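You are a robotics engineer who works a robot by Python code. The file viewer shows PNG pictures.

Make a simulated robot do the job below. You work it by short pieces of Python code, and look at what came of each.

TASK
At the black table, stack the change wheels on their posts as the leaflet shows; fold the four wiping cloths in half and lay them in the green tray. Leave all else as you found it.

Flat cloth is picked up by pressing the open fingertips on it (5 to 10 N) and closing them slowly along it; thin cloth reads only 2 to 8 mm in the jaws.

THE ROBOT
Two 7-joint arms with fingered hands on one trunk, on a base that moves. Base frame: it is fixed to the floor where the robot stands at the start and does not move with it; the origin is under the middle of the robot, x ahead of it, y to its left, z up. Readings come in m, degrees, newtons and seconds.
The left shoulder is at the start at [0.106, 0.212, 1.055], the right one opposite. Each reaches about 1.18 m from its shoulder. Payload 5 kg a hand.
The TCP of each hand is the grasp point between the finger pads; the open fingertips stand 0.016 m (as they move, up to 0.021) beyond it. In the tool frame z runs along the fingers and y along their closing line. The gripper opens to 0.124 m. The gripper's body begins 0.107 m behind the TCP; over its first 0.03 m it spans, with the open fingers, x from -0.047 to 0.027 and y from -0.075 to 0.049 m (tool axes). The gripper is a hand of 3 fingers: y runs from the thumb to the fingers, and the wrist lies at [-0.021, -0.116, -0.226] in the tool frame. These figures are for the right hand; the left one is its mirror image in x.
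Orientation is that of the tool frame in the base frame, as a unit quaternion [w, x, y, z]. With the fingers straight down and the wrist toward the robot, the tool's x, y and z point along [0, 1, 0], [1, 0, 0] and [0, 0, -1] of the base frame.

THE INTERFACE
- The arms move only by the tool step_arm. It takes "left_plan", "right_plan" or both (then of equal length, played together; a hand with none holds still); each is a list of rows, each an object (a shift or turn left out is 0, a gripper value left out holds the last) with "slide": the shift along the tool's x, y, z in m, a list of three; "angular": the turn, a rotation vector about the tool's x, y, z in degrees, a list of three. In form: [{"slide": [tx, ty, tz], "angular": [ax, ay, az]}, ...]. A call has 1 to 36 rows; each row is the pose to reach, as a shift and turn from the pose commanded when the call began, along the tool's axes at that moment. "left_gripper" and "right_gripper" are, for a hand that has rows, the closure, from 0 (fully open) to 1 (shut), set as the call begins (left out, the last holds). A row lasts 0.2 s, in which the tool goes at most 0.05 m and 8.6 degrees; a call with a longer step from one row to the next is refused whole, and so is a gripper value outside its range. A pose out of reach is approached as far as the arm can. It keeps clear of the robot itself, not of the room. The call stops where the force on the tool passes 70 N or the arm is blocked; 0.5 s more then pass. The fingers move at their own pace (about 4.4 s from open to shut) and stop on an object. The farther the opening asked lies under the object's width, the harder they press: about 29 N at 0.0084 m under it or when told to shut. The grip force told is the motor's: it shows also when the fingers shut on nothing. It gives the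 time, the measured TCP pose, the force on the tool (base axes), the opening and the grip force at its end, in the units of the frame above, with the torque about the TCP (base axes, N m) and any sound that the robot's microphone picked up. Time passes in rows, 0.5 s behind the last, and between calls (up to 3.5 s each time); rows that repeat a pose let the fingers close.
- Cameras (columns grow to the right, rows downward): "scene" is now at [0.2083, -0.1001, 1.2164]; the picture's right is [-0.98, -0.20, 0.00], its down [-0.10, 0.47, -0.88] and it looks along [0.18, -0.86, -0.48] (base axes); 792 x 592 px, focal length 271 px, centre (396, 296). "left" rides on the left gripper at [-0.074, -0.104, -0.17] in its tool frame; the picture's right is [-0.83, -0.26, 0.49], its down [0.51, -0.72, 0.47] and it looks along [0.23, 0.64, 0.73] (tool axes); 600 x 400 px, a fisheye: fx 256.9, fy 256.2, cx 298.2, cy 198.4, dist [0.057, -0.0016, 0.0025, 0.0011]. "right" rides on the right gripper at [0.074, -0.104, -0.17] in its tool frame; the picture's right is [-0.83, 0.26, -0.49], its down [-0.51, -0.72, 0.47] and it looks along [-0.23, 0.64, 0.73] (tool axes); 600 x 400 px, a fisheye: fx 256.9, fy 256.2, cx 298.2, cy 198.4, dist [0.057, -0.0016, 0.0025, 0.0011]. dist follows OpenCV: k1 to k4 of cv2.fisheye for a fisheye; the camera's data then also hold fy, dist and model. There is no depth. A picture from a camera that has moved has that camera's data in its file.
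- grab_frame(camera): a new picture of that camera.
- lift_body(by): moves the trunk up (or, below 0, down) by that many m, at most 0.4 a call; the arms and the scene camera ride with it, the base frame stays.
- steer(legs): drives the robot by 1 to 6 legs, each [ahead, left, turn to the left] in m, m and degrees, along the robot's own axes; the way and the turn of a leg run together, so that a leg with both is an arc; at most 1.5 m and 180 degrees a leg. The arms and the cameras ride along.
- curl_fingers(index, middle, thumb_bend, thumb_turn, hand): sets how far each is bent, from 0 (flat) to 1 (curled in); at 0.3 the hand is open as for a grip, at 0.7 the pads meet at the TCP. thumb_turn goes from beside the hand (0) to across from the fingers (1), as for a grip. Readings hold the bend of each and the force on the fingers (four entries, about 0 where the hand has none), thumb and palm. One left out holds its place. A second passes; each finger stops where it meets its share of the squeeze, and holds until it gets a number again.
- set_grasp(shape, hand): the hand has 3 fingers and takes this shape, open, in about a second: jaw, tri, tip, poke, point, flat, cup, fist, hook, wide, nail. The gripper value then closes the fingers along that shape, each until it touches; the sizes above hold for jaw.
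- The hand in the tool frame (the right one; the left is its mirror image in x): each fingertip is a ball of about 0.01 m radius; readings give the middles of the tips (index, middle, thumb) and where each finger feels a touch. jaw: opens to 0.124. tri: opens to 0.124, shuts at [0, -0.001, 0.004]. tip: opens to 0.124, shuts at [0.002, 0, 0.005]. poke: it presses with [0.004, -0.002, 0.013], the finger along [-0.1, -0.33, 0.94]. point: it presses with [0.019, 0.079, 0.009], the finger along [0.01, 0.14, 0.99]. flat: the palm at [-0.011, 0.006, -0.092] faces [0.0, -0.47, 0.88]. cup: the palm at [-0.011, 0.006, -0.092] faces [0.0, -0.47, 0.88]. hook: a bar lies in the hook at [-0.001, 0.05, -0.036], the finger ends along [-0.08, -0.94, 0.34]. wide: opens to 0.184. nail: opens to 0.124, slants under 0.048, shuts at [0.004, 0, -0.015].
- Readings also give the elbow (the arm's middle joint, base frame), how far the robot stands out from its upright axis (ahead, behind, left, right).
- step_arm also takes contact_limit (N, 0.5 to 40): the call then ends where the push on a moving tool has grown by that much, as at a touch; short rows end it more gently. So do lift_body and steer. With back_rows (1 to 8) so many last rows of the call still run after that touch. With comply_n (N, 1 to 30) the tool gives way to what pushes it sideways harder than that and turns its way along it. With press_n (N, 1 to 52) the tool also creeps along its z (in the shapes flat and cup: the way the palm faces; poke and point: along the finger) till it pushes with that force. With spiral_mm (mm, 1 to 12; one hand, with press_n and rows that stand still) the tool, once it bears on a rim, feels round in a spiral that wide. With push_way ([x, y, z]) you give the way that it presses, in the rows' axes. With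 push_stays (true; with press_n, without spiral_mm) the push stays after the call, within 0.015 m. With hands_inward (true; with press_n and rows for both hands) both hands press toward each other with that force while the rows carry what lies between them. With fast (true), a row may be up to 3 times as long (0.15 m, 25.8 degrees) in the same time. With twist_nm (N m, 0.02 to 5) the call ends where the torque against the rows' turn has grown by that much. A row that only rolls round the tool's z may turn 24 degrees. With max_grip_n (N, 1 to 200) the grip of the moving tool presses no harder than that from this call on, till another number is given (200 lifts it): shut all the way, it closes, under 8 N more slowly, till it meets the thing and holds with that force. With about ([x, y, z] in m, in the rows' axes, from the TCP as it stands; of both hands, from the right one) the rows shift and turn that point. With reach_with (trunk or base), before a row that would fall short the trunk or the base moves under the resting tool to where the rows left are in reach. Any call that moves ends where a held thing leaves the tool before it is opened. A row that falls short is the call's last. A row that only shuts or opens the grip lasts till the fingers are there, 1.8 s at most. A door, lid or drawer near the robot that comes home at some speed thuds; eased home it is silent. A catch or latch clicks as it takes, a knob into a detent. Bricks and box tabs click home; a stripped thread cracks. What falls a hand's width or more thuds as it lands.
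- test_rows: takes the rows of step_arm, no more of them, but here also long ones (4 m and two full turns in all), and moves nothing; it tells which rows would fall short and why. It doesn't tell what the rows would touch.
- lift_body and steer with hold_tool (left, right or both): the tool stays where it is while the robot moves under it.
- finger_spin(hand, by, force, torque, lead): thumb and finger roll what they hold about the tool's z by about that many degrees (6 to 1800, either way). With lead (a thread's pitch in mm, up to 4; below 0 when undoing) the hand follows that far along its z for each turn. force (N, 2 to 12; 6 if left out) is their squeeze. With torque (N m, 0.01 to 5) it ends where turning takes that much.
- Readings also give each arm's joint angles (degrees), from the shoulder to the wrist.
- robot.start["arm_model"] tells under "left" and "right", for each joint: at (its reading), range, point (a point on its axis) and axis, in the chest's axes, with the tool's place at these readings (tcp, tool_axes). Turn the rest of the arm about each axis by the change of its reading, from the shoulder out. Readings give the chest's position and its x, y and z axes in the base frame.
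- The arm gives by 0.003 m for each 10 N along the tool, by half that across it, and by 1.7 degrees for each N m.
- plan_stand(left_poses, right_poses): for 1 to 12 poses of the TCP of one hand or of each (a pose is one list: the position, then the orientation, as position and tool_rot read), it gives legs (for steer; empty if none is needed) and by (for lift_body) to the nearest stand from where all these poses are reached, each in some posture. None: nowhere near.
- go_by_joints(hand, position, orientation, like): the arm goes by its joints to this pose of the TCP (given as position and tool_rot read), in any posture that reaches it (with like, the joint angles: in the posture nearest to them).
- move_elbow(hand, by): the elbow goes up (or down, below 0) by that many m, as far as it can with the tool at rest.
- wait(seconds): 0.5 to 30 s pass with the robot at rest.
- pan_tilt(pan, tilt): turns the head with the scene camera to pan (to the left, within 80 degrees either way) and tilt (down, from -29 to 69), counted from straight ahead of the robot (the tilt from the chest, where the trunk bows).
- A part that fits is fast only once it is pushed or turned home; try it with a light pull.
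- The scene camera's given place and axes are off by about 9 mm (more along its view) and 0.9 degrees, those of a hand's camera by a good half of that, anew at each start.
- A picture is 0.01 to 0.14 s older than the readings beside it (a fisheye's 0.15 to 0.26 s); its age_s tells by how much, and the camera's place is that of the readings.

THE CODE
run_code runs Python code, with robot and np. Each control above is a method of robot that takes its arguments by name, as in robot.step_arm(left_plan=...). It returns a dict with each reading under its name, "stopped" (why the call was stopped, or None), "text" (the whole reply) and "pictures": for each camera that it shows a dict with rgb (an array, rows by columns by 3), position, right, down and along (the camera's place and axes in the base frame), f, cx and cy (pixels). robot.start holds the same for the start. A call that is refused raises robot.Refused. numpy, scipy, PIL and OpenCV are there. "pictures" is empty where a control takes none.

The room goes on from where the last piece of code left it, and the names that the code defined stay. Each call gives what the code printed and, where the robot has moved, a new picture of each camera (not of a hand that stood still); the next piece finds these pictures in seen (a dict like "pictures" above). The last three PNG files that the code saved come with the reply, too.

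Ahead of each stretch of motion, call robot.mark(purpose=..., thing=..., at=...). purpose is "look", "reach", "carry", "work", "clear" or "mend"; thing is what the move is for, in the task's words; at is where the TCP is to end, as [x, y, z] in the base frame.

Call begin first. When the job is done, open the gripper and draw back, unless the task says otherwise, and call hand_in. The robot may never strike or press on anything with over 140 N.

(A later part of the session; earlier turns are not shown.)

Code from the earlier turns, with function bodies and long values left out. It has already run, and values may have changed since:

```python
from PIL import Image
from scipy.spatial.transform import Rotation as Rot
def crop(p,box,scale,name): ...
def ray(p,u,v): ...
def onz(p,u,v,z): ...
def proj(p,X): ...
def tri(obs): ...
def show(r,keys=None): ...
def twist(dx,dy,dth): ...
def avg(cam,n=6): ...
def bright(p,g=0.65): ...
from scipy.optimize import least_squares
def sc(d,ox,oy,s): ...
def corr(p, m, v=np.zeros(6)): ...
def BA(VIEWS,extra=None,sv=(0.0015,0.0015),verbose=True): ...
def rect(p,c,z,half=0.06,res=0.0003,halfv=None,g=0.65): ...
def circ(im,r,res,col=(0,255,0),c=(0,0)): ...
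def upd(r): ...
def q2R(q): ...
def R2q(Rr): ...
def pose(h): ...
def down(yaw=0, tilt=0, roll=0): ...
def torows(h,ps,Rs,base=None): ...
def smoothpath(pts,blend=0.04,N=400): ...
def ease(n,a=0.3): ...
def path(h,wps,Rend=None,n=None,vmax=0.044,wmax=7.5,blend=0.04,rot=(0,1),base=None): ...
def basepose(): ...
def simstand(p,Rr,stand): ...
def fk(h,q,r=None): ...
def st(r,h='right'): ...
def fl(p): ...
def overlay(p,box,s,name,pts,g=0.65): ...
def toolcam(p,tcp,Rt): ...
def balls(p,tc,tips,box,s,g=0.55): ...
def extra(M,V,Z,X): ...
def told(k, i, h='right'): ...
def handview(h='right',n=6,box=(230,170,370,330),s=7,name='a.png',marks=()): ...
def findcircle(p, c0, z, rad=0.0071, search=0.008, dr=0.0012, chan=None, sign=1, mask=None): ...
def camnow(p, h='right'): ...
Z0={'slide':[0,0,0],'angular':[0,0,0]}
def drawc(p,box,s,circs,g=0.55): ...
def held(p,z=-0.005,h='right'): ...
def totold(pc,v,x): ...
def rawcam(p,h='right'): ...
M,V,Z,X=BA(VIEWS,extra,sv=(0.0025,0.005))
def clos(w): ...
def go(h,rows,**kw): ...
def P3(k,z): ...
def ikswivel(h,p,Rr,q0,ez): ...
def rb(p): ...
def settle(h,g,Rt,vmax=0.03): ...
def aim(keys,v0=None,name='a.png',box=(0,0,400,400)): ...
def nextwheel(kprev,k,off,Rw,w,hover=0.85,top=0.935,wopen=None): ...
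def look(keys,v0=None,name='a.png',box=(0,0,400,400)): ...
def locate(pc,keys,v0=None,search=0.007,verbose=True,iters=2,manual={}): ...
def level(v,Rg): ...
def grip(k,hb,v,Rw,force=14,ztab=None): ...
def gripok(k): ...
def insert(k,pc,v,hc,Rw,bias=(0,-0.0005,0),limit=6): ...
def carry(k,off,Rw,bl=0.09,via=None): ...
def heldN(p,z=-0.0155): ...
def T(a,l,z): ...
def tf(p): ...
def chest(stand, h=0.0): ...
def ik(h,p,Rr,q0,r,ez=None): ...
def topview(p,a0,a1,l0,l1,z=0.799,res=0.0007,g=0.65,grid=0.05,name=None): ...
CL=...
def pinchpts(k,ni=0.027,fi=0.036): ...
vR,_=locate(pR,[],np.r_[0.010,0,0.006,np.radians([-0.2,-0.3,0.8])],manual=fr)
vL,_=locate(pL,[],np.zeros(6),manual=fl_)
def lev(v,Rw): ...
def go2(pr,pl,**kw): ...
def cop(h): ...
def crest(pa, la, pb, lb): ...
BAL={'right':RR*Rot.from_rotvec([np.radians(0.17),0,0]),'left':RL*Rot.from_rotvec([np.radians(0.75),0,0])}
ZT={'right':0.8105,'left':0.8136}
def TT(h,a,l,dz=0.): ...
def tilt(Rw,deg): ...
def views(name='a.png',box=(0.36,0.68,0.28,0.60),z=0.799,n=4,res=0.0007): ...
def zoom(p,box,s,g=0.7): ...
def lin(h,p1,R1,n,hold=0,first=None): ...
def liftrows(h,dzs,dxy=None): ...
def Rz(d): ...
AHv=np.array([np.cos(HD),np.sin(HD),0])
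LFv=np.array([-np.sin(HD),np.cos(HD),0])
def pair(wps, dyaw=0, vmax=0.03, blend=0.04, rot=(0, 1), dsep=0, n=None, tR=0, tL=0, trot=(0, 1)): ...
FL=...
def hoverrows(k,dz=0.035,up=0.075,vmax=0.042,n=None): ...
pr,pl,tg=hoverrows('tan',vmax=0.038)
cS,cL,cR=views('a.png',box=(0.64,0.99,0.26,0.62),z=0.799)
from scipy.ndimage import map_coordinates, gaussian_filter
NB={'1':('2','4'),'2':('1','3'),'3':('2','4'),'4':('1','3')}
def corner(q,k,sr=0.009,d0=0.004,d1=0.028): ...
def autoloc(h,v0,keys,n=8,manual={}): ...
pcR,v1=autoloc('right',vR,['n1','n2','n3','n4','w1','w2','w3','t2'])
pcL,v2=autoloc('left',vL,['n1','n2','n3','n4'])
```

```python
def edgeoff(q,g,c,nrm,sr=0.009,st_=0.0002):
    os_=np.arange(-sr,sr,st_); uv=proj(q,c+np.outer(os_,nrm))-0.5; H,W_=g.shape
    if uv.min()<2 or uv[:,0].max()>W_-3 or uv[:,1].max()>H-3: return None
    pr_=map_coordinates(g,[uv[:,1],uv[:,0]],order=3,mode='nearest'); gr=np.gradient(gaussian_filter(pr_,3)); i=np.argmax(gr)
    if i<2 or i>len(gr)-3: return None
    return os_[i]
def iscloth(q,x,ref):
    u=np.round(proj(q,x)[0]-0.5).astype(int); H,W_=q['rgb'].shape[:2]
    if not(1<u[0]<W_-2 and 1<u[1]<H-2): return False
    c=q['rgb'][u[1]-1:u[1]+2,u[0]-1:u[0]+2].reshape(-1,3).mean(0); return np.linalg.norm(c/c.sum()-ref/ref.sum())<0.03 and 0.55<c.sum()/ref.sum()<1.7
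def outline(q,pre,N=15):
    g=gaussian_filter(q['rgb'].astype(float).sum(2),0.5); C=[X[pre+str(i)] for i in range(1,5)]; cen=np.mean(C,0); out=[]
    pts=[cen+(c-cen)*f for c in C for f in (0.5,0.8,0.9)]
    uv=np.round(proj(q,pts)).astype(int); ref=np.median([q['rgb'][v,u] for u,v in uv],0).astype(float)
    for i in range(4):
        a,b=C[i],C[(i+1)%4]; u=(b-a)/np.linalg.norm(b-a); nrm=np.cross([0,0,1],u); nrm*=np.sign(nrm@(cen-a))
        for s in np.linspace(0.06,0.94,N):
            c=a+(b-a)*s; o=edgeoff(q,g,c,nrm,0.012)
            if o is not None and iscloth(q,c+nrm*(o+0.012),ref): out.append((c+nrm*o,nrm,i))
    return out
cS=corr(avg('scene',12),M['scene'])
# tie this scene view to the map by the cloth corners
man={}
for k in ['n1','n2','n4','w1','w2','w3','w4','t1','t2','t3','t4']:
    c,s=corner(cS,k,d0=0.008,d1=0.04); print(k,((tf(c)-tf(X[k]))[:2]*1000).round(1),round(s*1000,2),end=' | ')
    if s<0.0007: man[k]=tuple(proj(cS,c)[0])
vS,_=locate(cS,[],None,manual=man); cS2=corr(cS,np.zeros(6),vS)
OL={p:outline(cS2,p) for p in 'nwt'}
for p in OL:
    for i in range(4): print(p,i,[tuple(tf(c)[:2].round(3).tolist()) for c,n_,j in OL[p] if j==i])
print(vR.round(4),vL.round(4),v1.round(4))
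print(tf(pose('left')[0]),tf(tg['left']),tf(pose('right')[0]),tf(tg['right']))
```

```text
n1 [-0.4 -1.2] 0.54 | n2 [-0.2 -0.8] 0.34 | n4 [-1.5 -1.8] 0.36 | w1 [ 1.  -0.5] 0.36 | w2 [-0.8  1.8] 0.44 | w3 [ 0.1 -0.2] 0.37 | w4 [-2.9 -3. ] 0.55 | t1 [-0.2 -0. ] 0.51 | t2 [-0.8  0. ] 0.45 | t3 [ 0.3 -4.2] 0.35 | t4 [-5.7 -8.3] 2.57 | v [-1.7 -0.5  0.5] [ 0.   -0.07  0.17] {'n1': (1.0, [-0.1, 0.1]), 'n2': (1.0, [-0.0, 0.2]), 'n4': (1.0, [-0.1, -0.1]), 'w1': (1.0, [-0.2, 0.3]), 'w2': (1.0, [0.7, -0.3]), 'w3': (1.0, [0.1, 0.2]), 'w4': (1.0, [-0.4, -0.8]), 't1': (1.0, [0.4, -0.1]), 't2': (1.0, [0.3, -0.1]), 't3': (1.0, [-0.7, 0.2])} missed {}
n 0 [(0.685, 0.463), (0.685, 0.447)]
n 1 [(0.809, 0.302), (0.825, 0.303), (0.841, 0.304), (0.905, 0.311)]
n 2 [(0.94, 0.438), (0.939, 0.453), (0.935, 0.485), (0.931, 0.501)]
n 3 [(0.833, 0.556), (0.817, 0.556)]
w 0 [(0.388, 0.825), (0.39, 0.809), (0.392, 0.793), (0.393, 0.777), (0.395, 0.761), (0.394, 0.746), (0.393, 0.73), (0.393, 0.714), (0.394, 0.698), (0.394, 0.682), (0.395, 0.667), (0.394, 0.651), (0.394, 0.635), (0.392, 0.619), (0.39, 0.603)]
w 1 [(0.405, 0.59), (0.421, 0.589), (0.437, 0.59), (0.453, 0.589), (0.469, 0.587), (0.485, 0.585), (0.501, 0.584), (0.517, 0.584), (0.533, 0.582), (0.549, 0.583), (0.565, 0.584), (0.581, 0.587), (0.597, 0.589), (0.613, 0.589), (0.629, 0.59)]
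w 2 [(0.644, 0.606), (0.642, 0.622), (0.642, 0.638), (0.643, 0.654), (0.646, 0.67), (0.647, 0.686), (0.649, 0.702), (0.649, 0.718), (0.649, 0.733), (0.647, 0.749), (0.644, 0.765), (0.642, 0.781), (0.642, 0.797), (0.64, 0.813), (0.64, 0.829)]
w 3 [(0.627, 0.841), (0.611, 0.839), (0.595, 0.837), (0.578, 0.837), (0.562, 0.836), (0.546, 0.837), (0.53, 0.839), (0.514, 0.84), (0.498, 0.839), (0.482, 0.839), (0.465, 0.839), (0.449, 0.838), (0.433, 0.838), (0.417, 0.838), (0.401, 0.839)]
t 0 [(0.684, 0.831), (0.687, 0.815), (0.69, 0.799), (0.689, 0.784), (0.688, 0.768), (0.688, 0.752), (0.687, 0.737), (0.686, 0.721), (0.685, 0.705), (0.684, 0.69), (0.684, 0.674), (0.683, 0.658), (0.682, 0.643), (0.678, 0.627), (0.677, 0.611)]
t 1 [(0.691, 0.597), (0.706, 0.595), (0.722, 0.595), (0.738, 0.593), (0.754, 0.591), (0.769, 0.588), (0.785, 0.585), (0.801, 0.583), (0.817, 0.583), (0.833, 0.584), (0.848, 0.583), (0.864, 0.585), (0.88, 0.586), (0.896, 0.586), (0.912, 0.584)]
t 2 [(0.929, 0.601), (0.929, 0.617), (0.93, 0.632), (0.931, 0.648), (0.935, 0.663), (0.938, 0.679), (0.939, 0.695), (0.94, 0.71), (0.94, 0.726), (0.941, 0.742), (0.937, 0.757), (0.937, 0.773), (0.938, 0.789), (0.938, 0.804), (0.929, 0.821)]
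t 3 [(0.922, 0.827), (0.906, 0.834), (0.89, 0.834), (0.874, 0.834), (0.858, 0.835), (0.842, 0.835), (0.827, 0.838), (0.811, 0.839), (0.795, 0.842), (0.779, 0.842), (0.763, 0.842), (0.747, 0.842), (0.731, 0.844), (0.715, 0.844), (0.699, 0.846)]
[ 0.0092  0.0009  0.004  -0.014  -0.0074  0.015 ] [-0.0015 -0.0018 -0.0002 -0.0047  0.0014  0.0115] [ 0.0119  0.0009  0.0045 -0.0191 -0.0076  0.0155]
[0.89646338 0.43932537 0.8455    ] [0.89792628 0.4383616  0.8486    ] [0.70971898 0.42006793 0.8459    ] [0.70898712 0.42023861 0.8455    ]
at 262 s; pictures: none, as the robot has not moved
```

```python
def outline2(q,pre,N=15):
    g=gaussian_filter(q['rgb'].astype(float).sum(2),0.5); C=[X[pre+str(i)] for i in range(1,5)]; cen=np.mean(C,0); out=[]
    for i in range(4):
        a,b=C[i],C[(i+1)%4]; u=(b-a)/np.linalg.norm(b-a); nrm=np.cross([0,0,1],u); nrm*=np.sign(nrm@(cen-a))
        for s in np.linspace(0.06,0.94,N):
            c=a+(b-a)*s; o=edgeoff(q,g,c,nrm,0.012)
            if o is not None: out.append((c+nrm*o,nrm,i))
    return out
on=outline2(cS2,'n')
OL['n']=[(c,n_,i) for c,n_,i in on if (i==0) or (i==1 and tf(c)[0]<0.91) or (i==2 and tf(c)[1]>0.435 and abs(tf(c)[1]-0.50)>0.012) or i==3]
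for i in range(4): print(i,[tuple(tf(c)[:2].round(3).tolist()) for c,n_,j in OL['n'] if j==i])
def edgeloc(pc,v0,pres,pts={},sig=(0.003,0.004)):
    v=np.array(v0,float); vp=v.copy(); g=gaussian_filter(pc['rgb'].astype(float).sum(2),0.5)
    for sr in (0.008,0.004):
        q=corr(pc,np.zeros(6),v); obs=[]
        for p in pres:
            for c,nrm,i in OL[p]:
                u=proj(q,c)[0]
                if np.hypot(u[0]-298,u[1]-198)>305: continue
                o=edgeoff(q,g,c,nrm,sr)
                if o is not None: obs.append((c,nrm,proj(q,c+nrm*o)[0]))
        def res(v):
            q=corr(pc,np.zeros(6),v); e=[(onz(q,uv[0],uv[1],0.799)-c)@nrm/0.0008 for c,nrm,uv in obs]
            e2=[(proj(q,X[k])[0]-np.array(uv))/0.6 for k,uv in pts.items()]
            return np.r_[e,np.ravel(e2),(v-vp)[:3]/sig[0],(v-vp)[3:]/sig[1]]
        v=least_squares(res,v,loss='cauchy',f_scale=1.5,x_scale=0.001).x
    e=res(v)[:len(obs)]*0.8; print('v',(v[:3]*1000).round(1),np.degrees(v[3:]).round(2),'n',len(obs),'inl',(abs(e)<1.5).sum(),'med',np.median(abs(e)).round(2),res(v)[len(obs):-6].round(1))
    return v
pcL=camnow(avg('left',8),'left')
v2=edgeloc(pcL,vL,'nt'); v1b=edgeloc(pcR,v1,'nwt')
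def truetcp(pc,v,h):
    o=pc['position']; return o+v[:3]+Rot.from_rotvec(v[3:]).apply(pose(h)[0]-o)
print('L',tf(truetcp(pcL,v2,'left')),tf(truetcp(pcL,vL,'left')),'R',tf(truetcp(pcR,v1,'right')),tf(truetcp(pcR,v1b,'right')))
Image.fromarray(zoom(pcL,(270,0,470,140),7)).save('a.png')
overlay(corr(pcL,np.zeros(6),v2),(150,0,600,400),3,'b.png',{k:X[k] for k in ['n1','n2','n3','n4','trFL','trFR','lfBL','s1','s2','t2','t3']})
```

```text
0 [(0.677, 0.541), (0.68, 0.526), (0.682, 0.51), (0.684, 0.494), (0.685, 0.479), (0.685, 0.463), (0.685, 0.447), (0.684, 0.431), (0.684, 0.416), (0.687, 0.4), (0.687, 0.384), (0.688, 0.368), (0.688, 0.353), (0.684, 0.337), (0.683, 0.321)]
1 [(0.697, 0.306), (0.713, 0.307), (0.729, 0.307), (0.745, 0.308), (0.761, 0.306), (0.777, 0.304), (0.793, 0.304), (0.809, 0.302), (0.825, 0.303), (0.841, 0.304), (0.857, 0.304), (0.873, 0.307), (0.889, 0.309), (0.905, 0.311)]
2 [(0.94, 0.438), (0.939, 0.453), (0.938, 0.469), (0.935, 0.485), (0.931, 0.516), (0.931, 0.532), (0.929, 0.548)]
3 [(0.913, 0.562), (0.897, 0.558), (0.881, 0.557), (0.865, 0.557), (0.849, 0.557), (0.833, 0.556), (0.817, 0.556), (0.801, 0.559), (0.785, 0.558), (0.769, 0.558), (0.753, 0.557), (0.738, 0.557), (0.722, 0.557), (0.706, 0.556), (0.69, 0.556)]
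v [-3.4 -2.   2.6] [-0.45  0.02  0.56] n 50 inl 45 med 0.48 []
v [13.2 -0.3  6.5] [-0.85 -0.02  0.96] n 144 inl 113 med 0.53 []
L [0.90021719 0.43615121 0.8488447 ] [0.89993535 0.43812383 0.84588308] R [0.71242538 0.43387922 0.85222418] [0.71284931 0.43393894 0.85324979]
at 262 s; pictures: a.png, b.png
```

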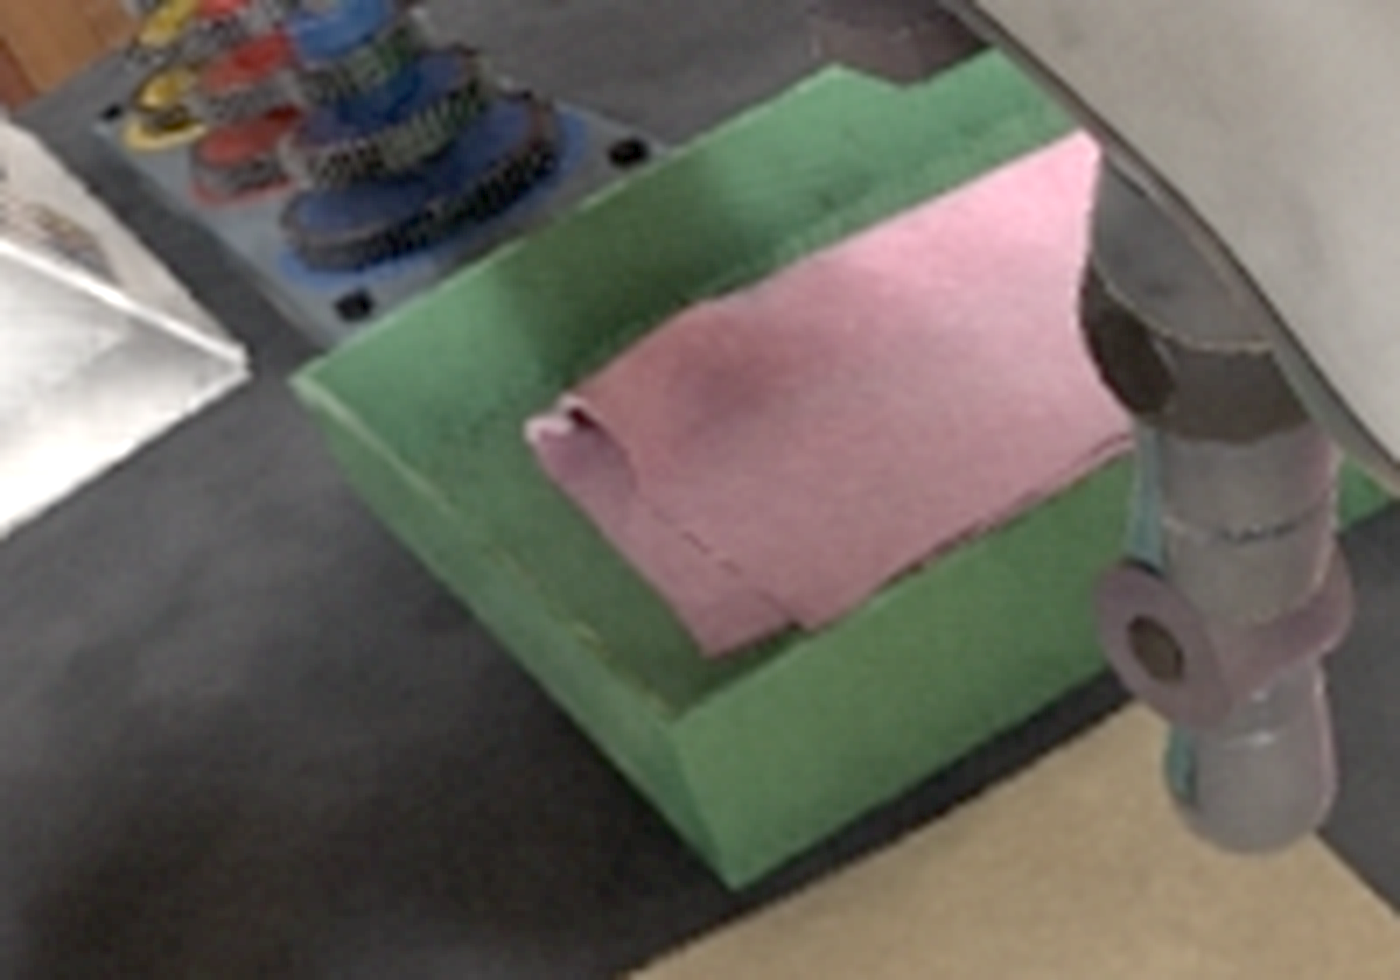

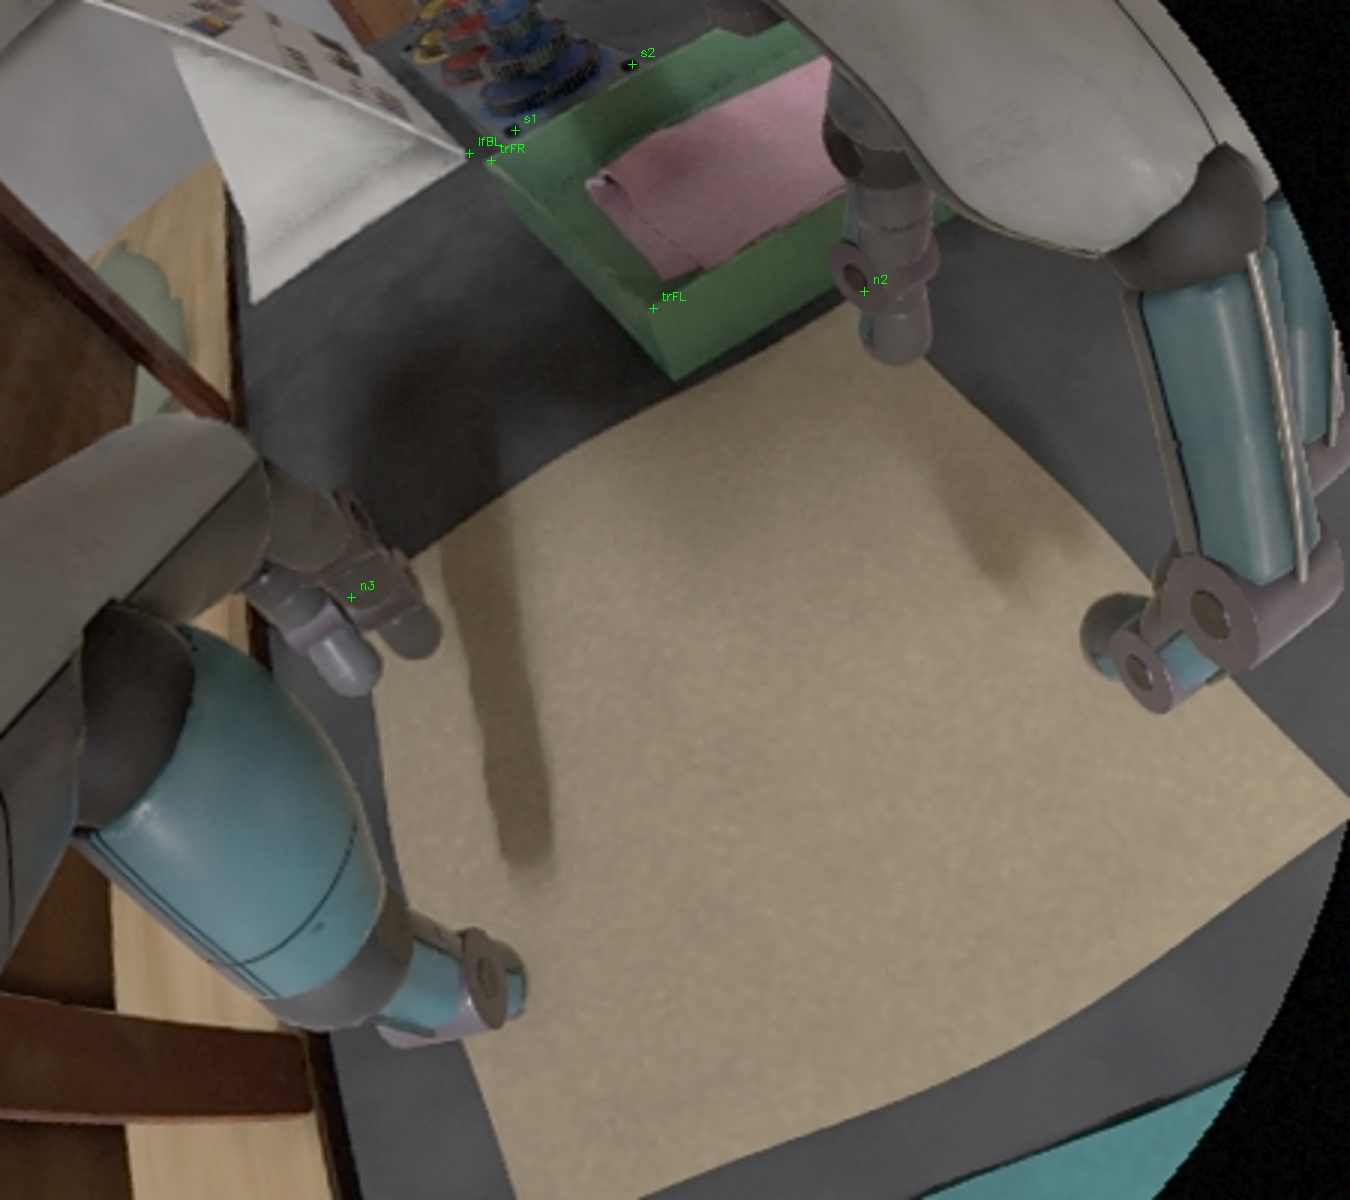

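```python
vR,vL=v1,v2
def shiftrows(h,da,dl,dz,n,tl=0,hold=0):
    p0,R0=pose(h); s=ease(n) if n>1 else np.array([1.]); d=da*AHv+dl*LFv+[0,0,dz]
    rows=torows(h,[p0+d*k for k in s],[tilt(R0,tl*k) for k in s]); return rows+rows[-1:]*hold
robot.mark(purpose='reach',thing='tan wiping cloth',at=[float(v) for v in pose('right')[0]+[0,0,-0.036]])
r=go2(shiftrows('right',0,-0.002,-0.0335,4),shiftrows('left',0.001,0,-0.029,4))
r=go2([Z0]*5,[Z0]*5,press_n=8)
print('cop',cop('right'),cop('left'))
```

```text
t 263.4 stopped None | pos [0.4211, -0.9538, 0.8125] F [-0.4, 0.4, 0.2] T [-0.09, -0.03, -0.06] w 0.0912 g 0.0
   tips [[0.0094, 0.0539, 0.0045], [-0.0147, 0.0552, 0.0049], [-0.0002, -0.0555, 0.0041]] ff [0.1, 0.0, 0.0, 0.0, 0.0, 0.1] q [60.4, 18.1, -61.1, 71.8, 82.1, -71.6, -64.1] elbow [0.0469, -0.6419, 1.07]
t 263.4 stopped None | pos [0.4704, -1.1366, 0.818] F [0.1, -0.5, 0.4] T [0.12, -0.04, -0.04] w 0.0877 g 0.0
   tips [[-0.0091, 0.0545, 0.0047], [0.0159, 0.0545, 0.0052], [0.0005, -0.0549, 0.0025]] ff [0.1, 0.1, 0.0, 0.0, 0.0, 0.0] q [69.5, 18.5, -56.1, 41.4, 88.6, -65.7, -70.0] elbow [0.7079, -0.7241, 1.1329]
t 265.0 stopped None | pos [0.4221, -0.9529, 0.8084] F [-2.6, 0.2, 9.3] T [-0.2, -0.34, 0.01] w 0.0906 g 0.1
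   tips [[0.0081, 0.0536, 0.0055], [-0.0161, 0.054, 0.0054], [0.0002, -0.0565, 0.0039]] ff [0.0, 0.5, 0.0, 0.0, 0.0, 0.0] q [60.0, 17.9, -60.8, 71.2, 82.3, -71.2, -65.0] elbow [0.0481, -0.641, 1.0671]
   extra {'left_mean force': [0.41, -0.6, 5.87], 'right_mean force': [-1.53, -0.31, 6.08], 'right_touch': [None, [-0.0099, 0.0545, 0.0158], None]}
t 265.0 stopped None | pos [0.4693, -1.1363, 0.812] F [0.4, -1.4, 10.5] T [-0.16, 0.26, 0.0] w 0.0883 g 0.0
   tips [[-0.0091, 0.0545, 0.0047], [0.0155, 0.054, 0.0049], [0.0002, -0.056, 0.0022]] ff [0.0, 0.0, 0.1, 0.1, 0.0, 0.0] q [69.0, 18.1, -55.6, 40.6, 88.8, -65.0, -71.3] elbow [0.706, -0.7229, 1.13]
   extra {'left_mean force': [0.41, -0.6, 5.87], 'right_mean force': [-1.53, -0.31, 6.08], 'right_touch': [None, [-0.0099, 0.0545, 0.0158], None]}
cop [-0.017  0.035] [0.016 0.031]
at 265 s; pictures: scene, right, left
```

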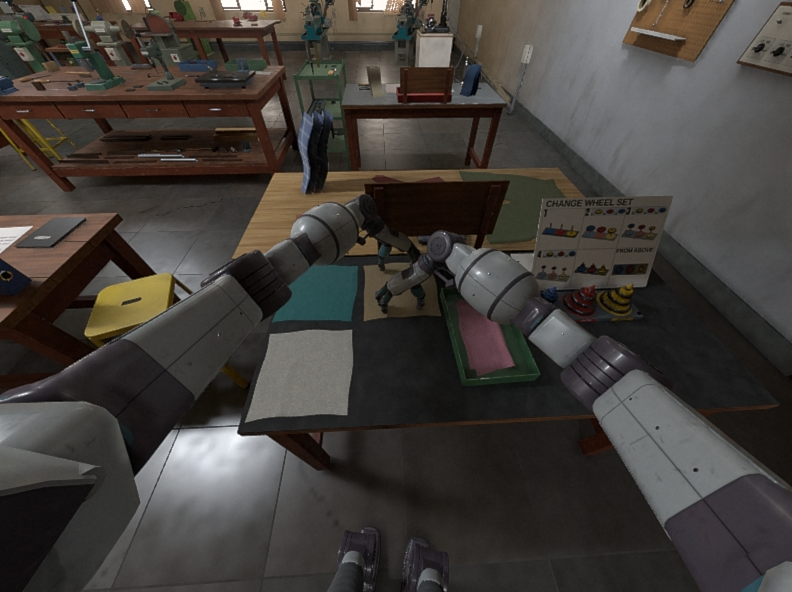

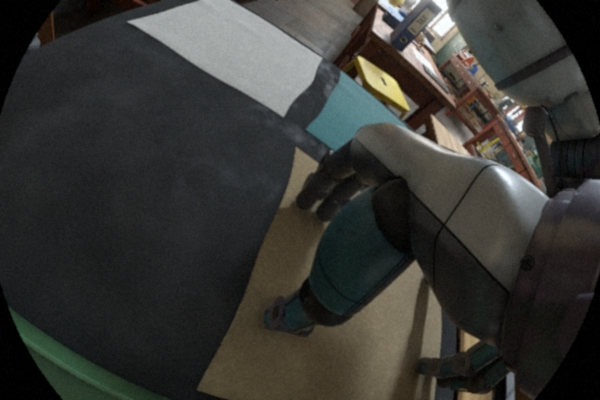

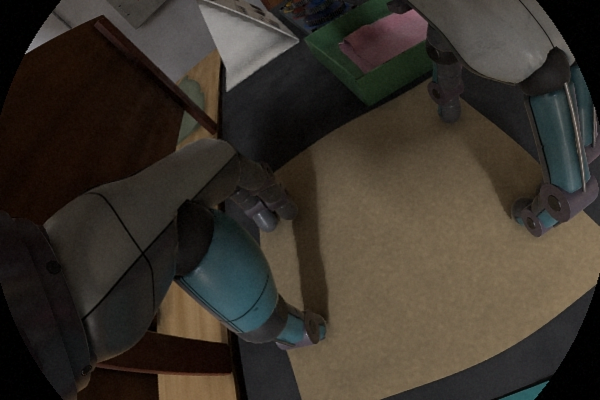

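```python
def tiltrows(t0,t1,n): return [{'slide':[0,0,0],'angular':[float(t),0,0]} for t in np.linspace(t0,t1,n)]
robot.mark(purpose='work',thing='pinch up the middle of the tan wiping cloth',at=[float(v) for v in pose('right')[0]])
r=go2(tiltrows(-0.5,-0.9,11),tiltrows(-0.45,-0.85,11),press_n=7,right_gripper=clos(0.024),left_gripper=clos(0.024))
print('cop',cop('right'),cop('left'))
cS,cL,cR=views('a.png',box=(0.64,0.99,0.26,0.62),z=0.799)
Image.fromarray(zoom(cL,(200,60,600,400),3)).save('b.png')
Image.fromarray(zoom(cR,(160,140,480,400),4)).save('c.png')
```

```text
t 267.7 stopped None | pos [0.4231, -0.9526, 0.8095] F [2.1, 0.5, 9.3] T [-0.07, -0.07, -0.07] w 0.0058 g 1.1
   tips [[0.0078, 0.0046, 0.0044], [-0.0165, 0.0043, 0.0041], [-0.0008, -0.0187, 0.0031]] ff [0.0, 0.0, 0.0, 0.0, 0.0, 0.1] q [60.0, 17.7, -60.5, 70.8, 83.0, -71.5, -65.7] elbow [0.05, -0.641, 1.0672]
t 267.7 stopped None | pos [0.469, -1.1348, 0.8121] F [-2.2, 2.3, 9.7] T [0.15, -0.04, 0.02] w 0.0122 g 2.1
   tips [[-0.0093, 0.0031, 0.0038], [0.0151, 0.0213, 0.0045], [-0.0014, -0.015, 0.0022]] ff [0.1, 0.0, 0.0, 0.1, 0.0, 0.0] q [68.9, 18.1, -55.3, 40.6, 88.9, -65.2, -71.3] elbow [0.706, -0.722, 1.129]
cop [0.002 0.   ] [-0.003 -0.005]
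at 268 s; pictures: scene, right, left, a.png, b.png, c.png
```

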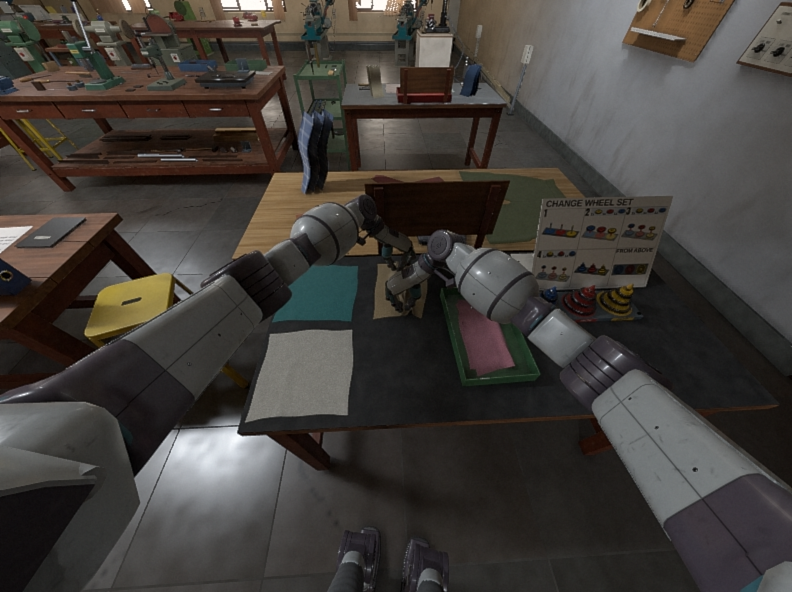

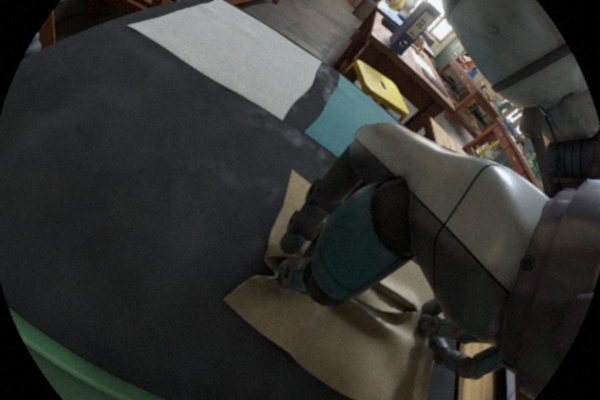

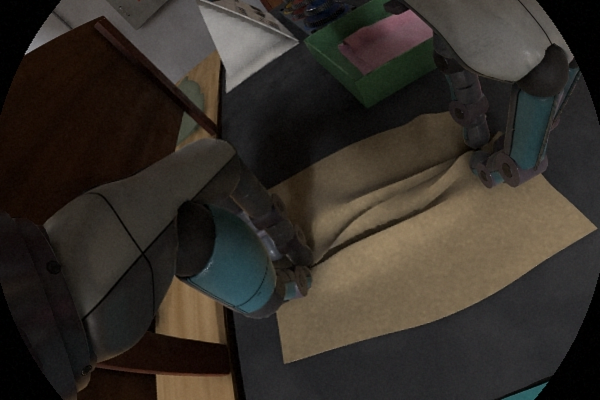

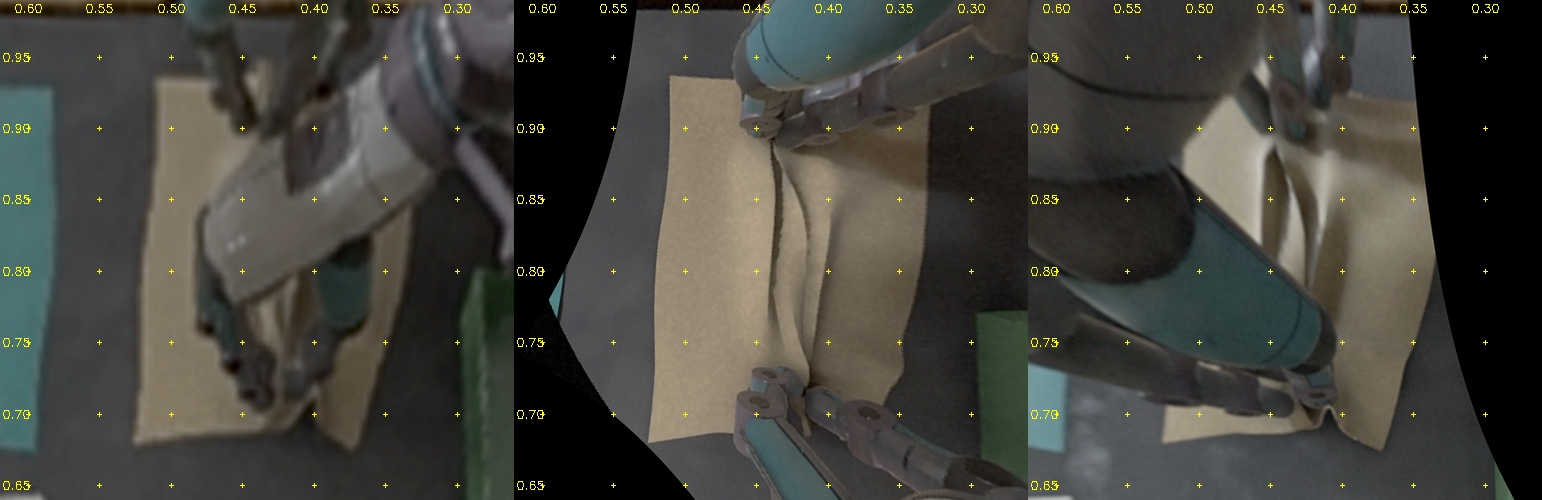

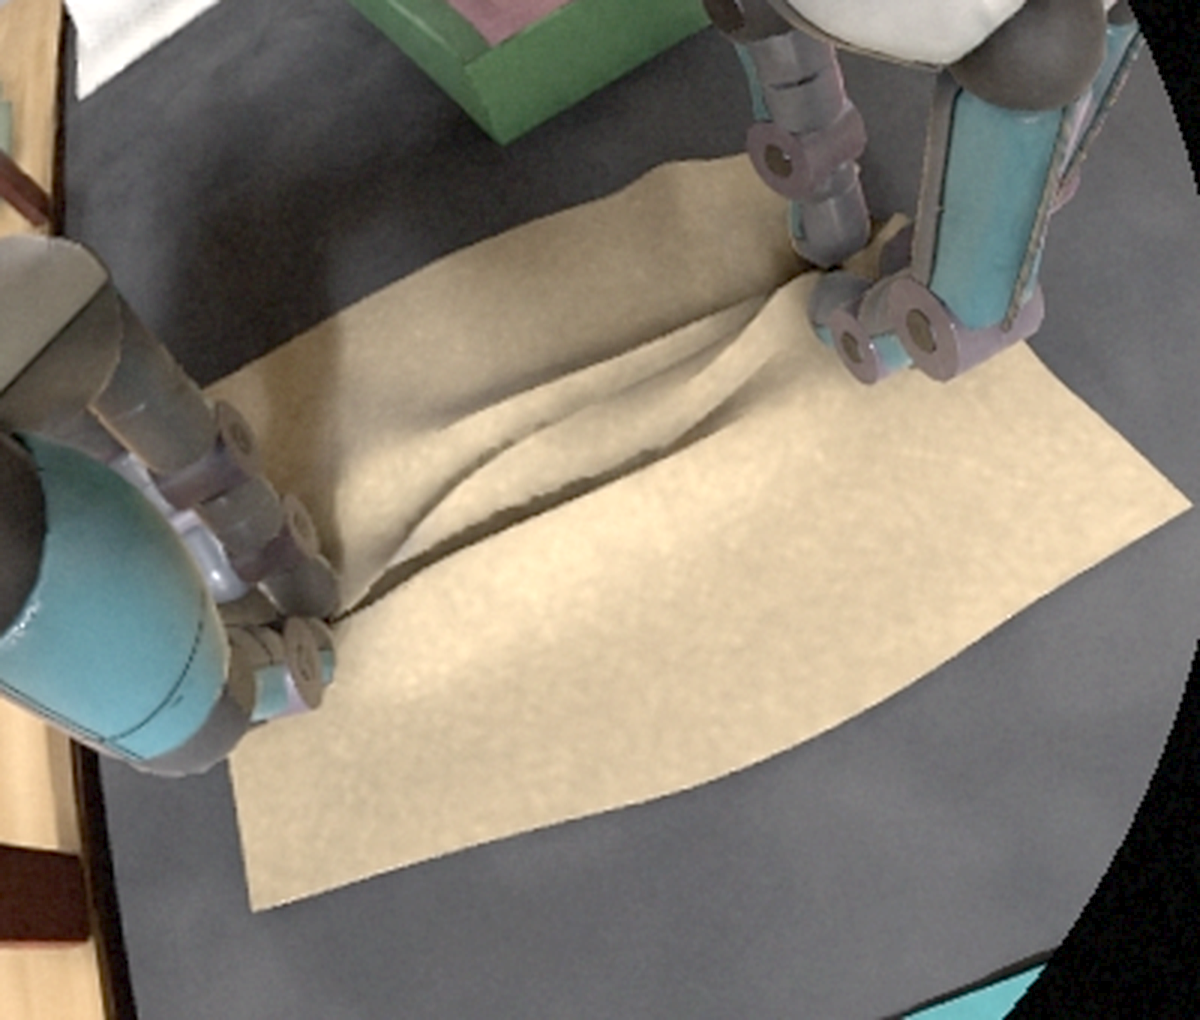

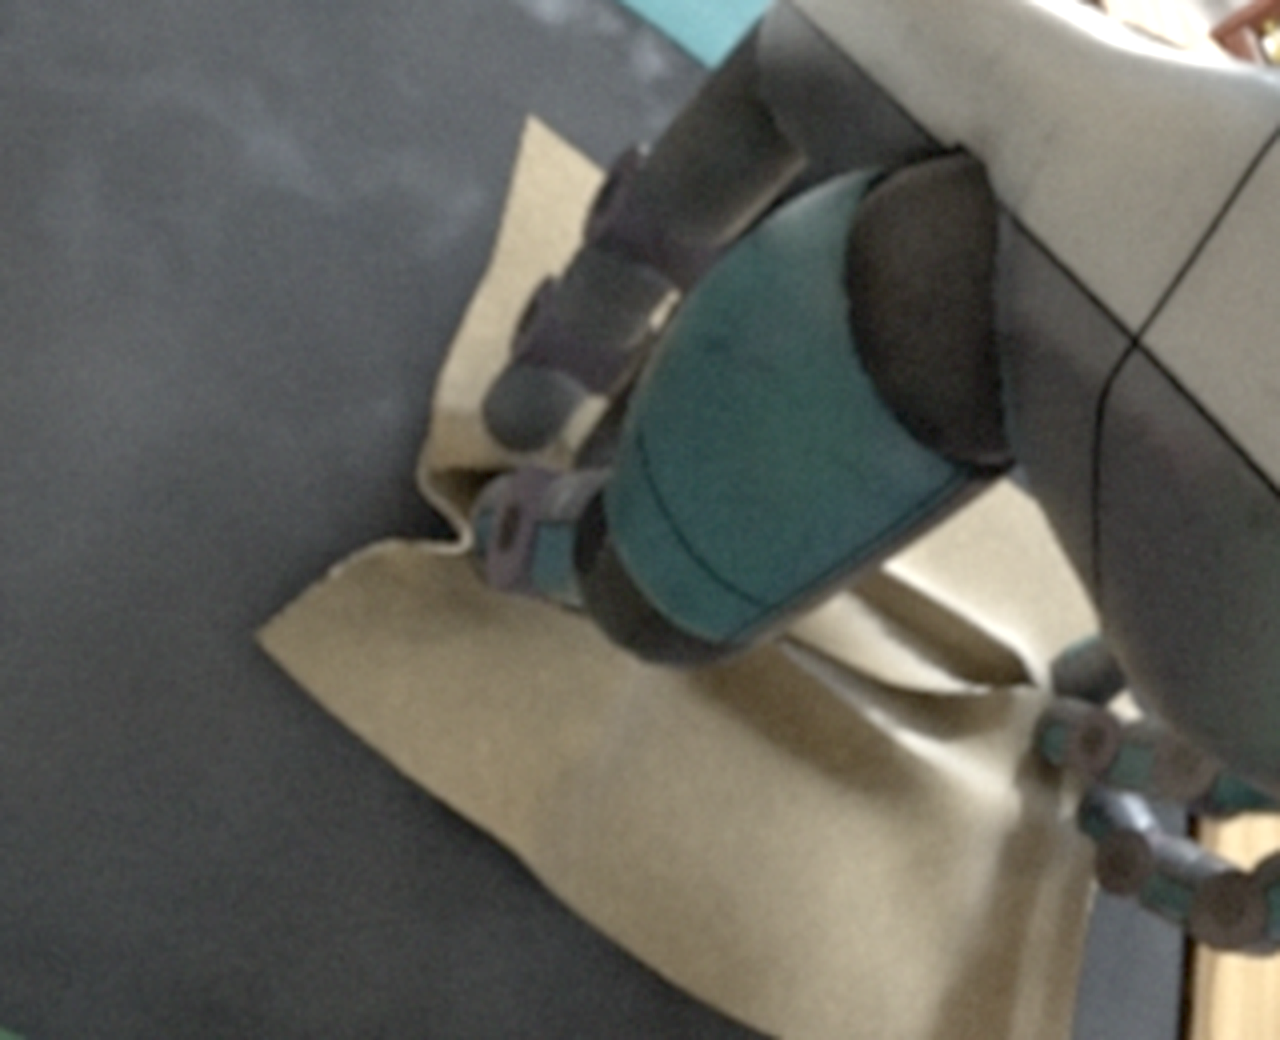

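```python
robot.mark(purpose='mend',thing='spread the wrinkled tan wiping cloth again',at=[float(v) for v in pose('right')[0]])
r=go2(tiltrows(0.25,0.6,15),tiltrows(0.3,0.65,15),press_n=7,right_gripper=clos(0.10),left_gripper=clos(0.10))
print('cop',cop('right'),cop('left'))
cS,cL,cR=views('a.png',box=(0.64,0.99,0.26,0.62),z=0.799)
Image.fromarray(zoom(cL,(200,60,600,400),3)).save('b.png')
Image.fromarray(zoom(cR,(160,140,480,400),4)).save('c.png')
```

```text
t 271.8 stopped None | pos [0.422, -0.9539, 0.8088] F [-0.7, -0.3, 6.1] T [-0.17, 0.09, -0.06] w 0.092 g 0.5
   tips [[0.0075, 0.0528, 0.0045], [-0.015, 0.0579, 0.0056], [-0.0013, -0.056, 0.0043]] ff [0.1, 0.0, 0.1, 0.1, 0.1, 0.0] q [60.1, 17.8, -60.8, 71.1, 82.2, -71.4, -65.2] elbow [0.049, -0.641, 1.0671]
t 271.8 stopped None | pos [0.4693, -1.1374, 0.8125] F [-0.9, -1.3, 6.7] T [-0.02, 0.33, -0.02] w 0.1002 g 0.2
   tips [[-0.0082, 0.0601, 0.0048], [0.0146, 0.0596, 0.0047], [-0.0003, -0.0625, 0.0029]] ff [0.0, 0.0, 0.0, 0.1, 0.0, 0.0] q [69.0, 18.0, -55.3, 40.6, 88.7, -65.0, -71.2] elbow [0.7051, -0.7232, 1.1299]
cop [-0.007 -0.021] [0.003 0.053]
at 272 s; pictures: scene, right, left, a.png, b.png, c.png
```

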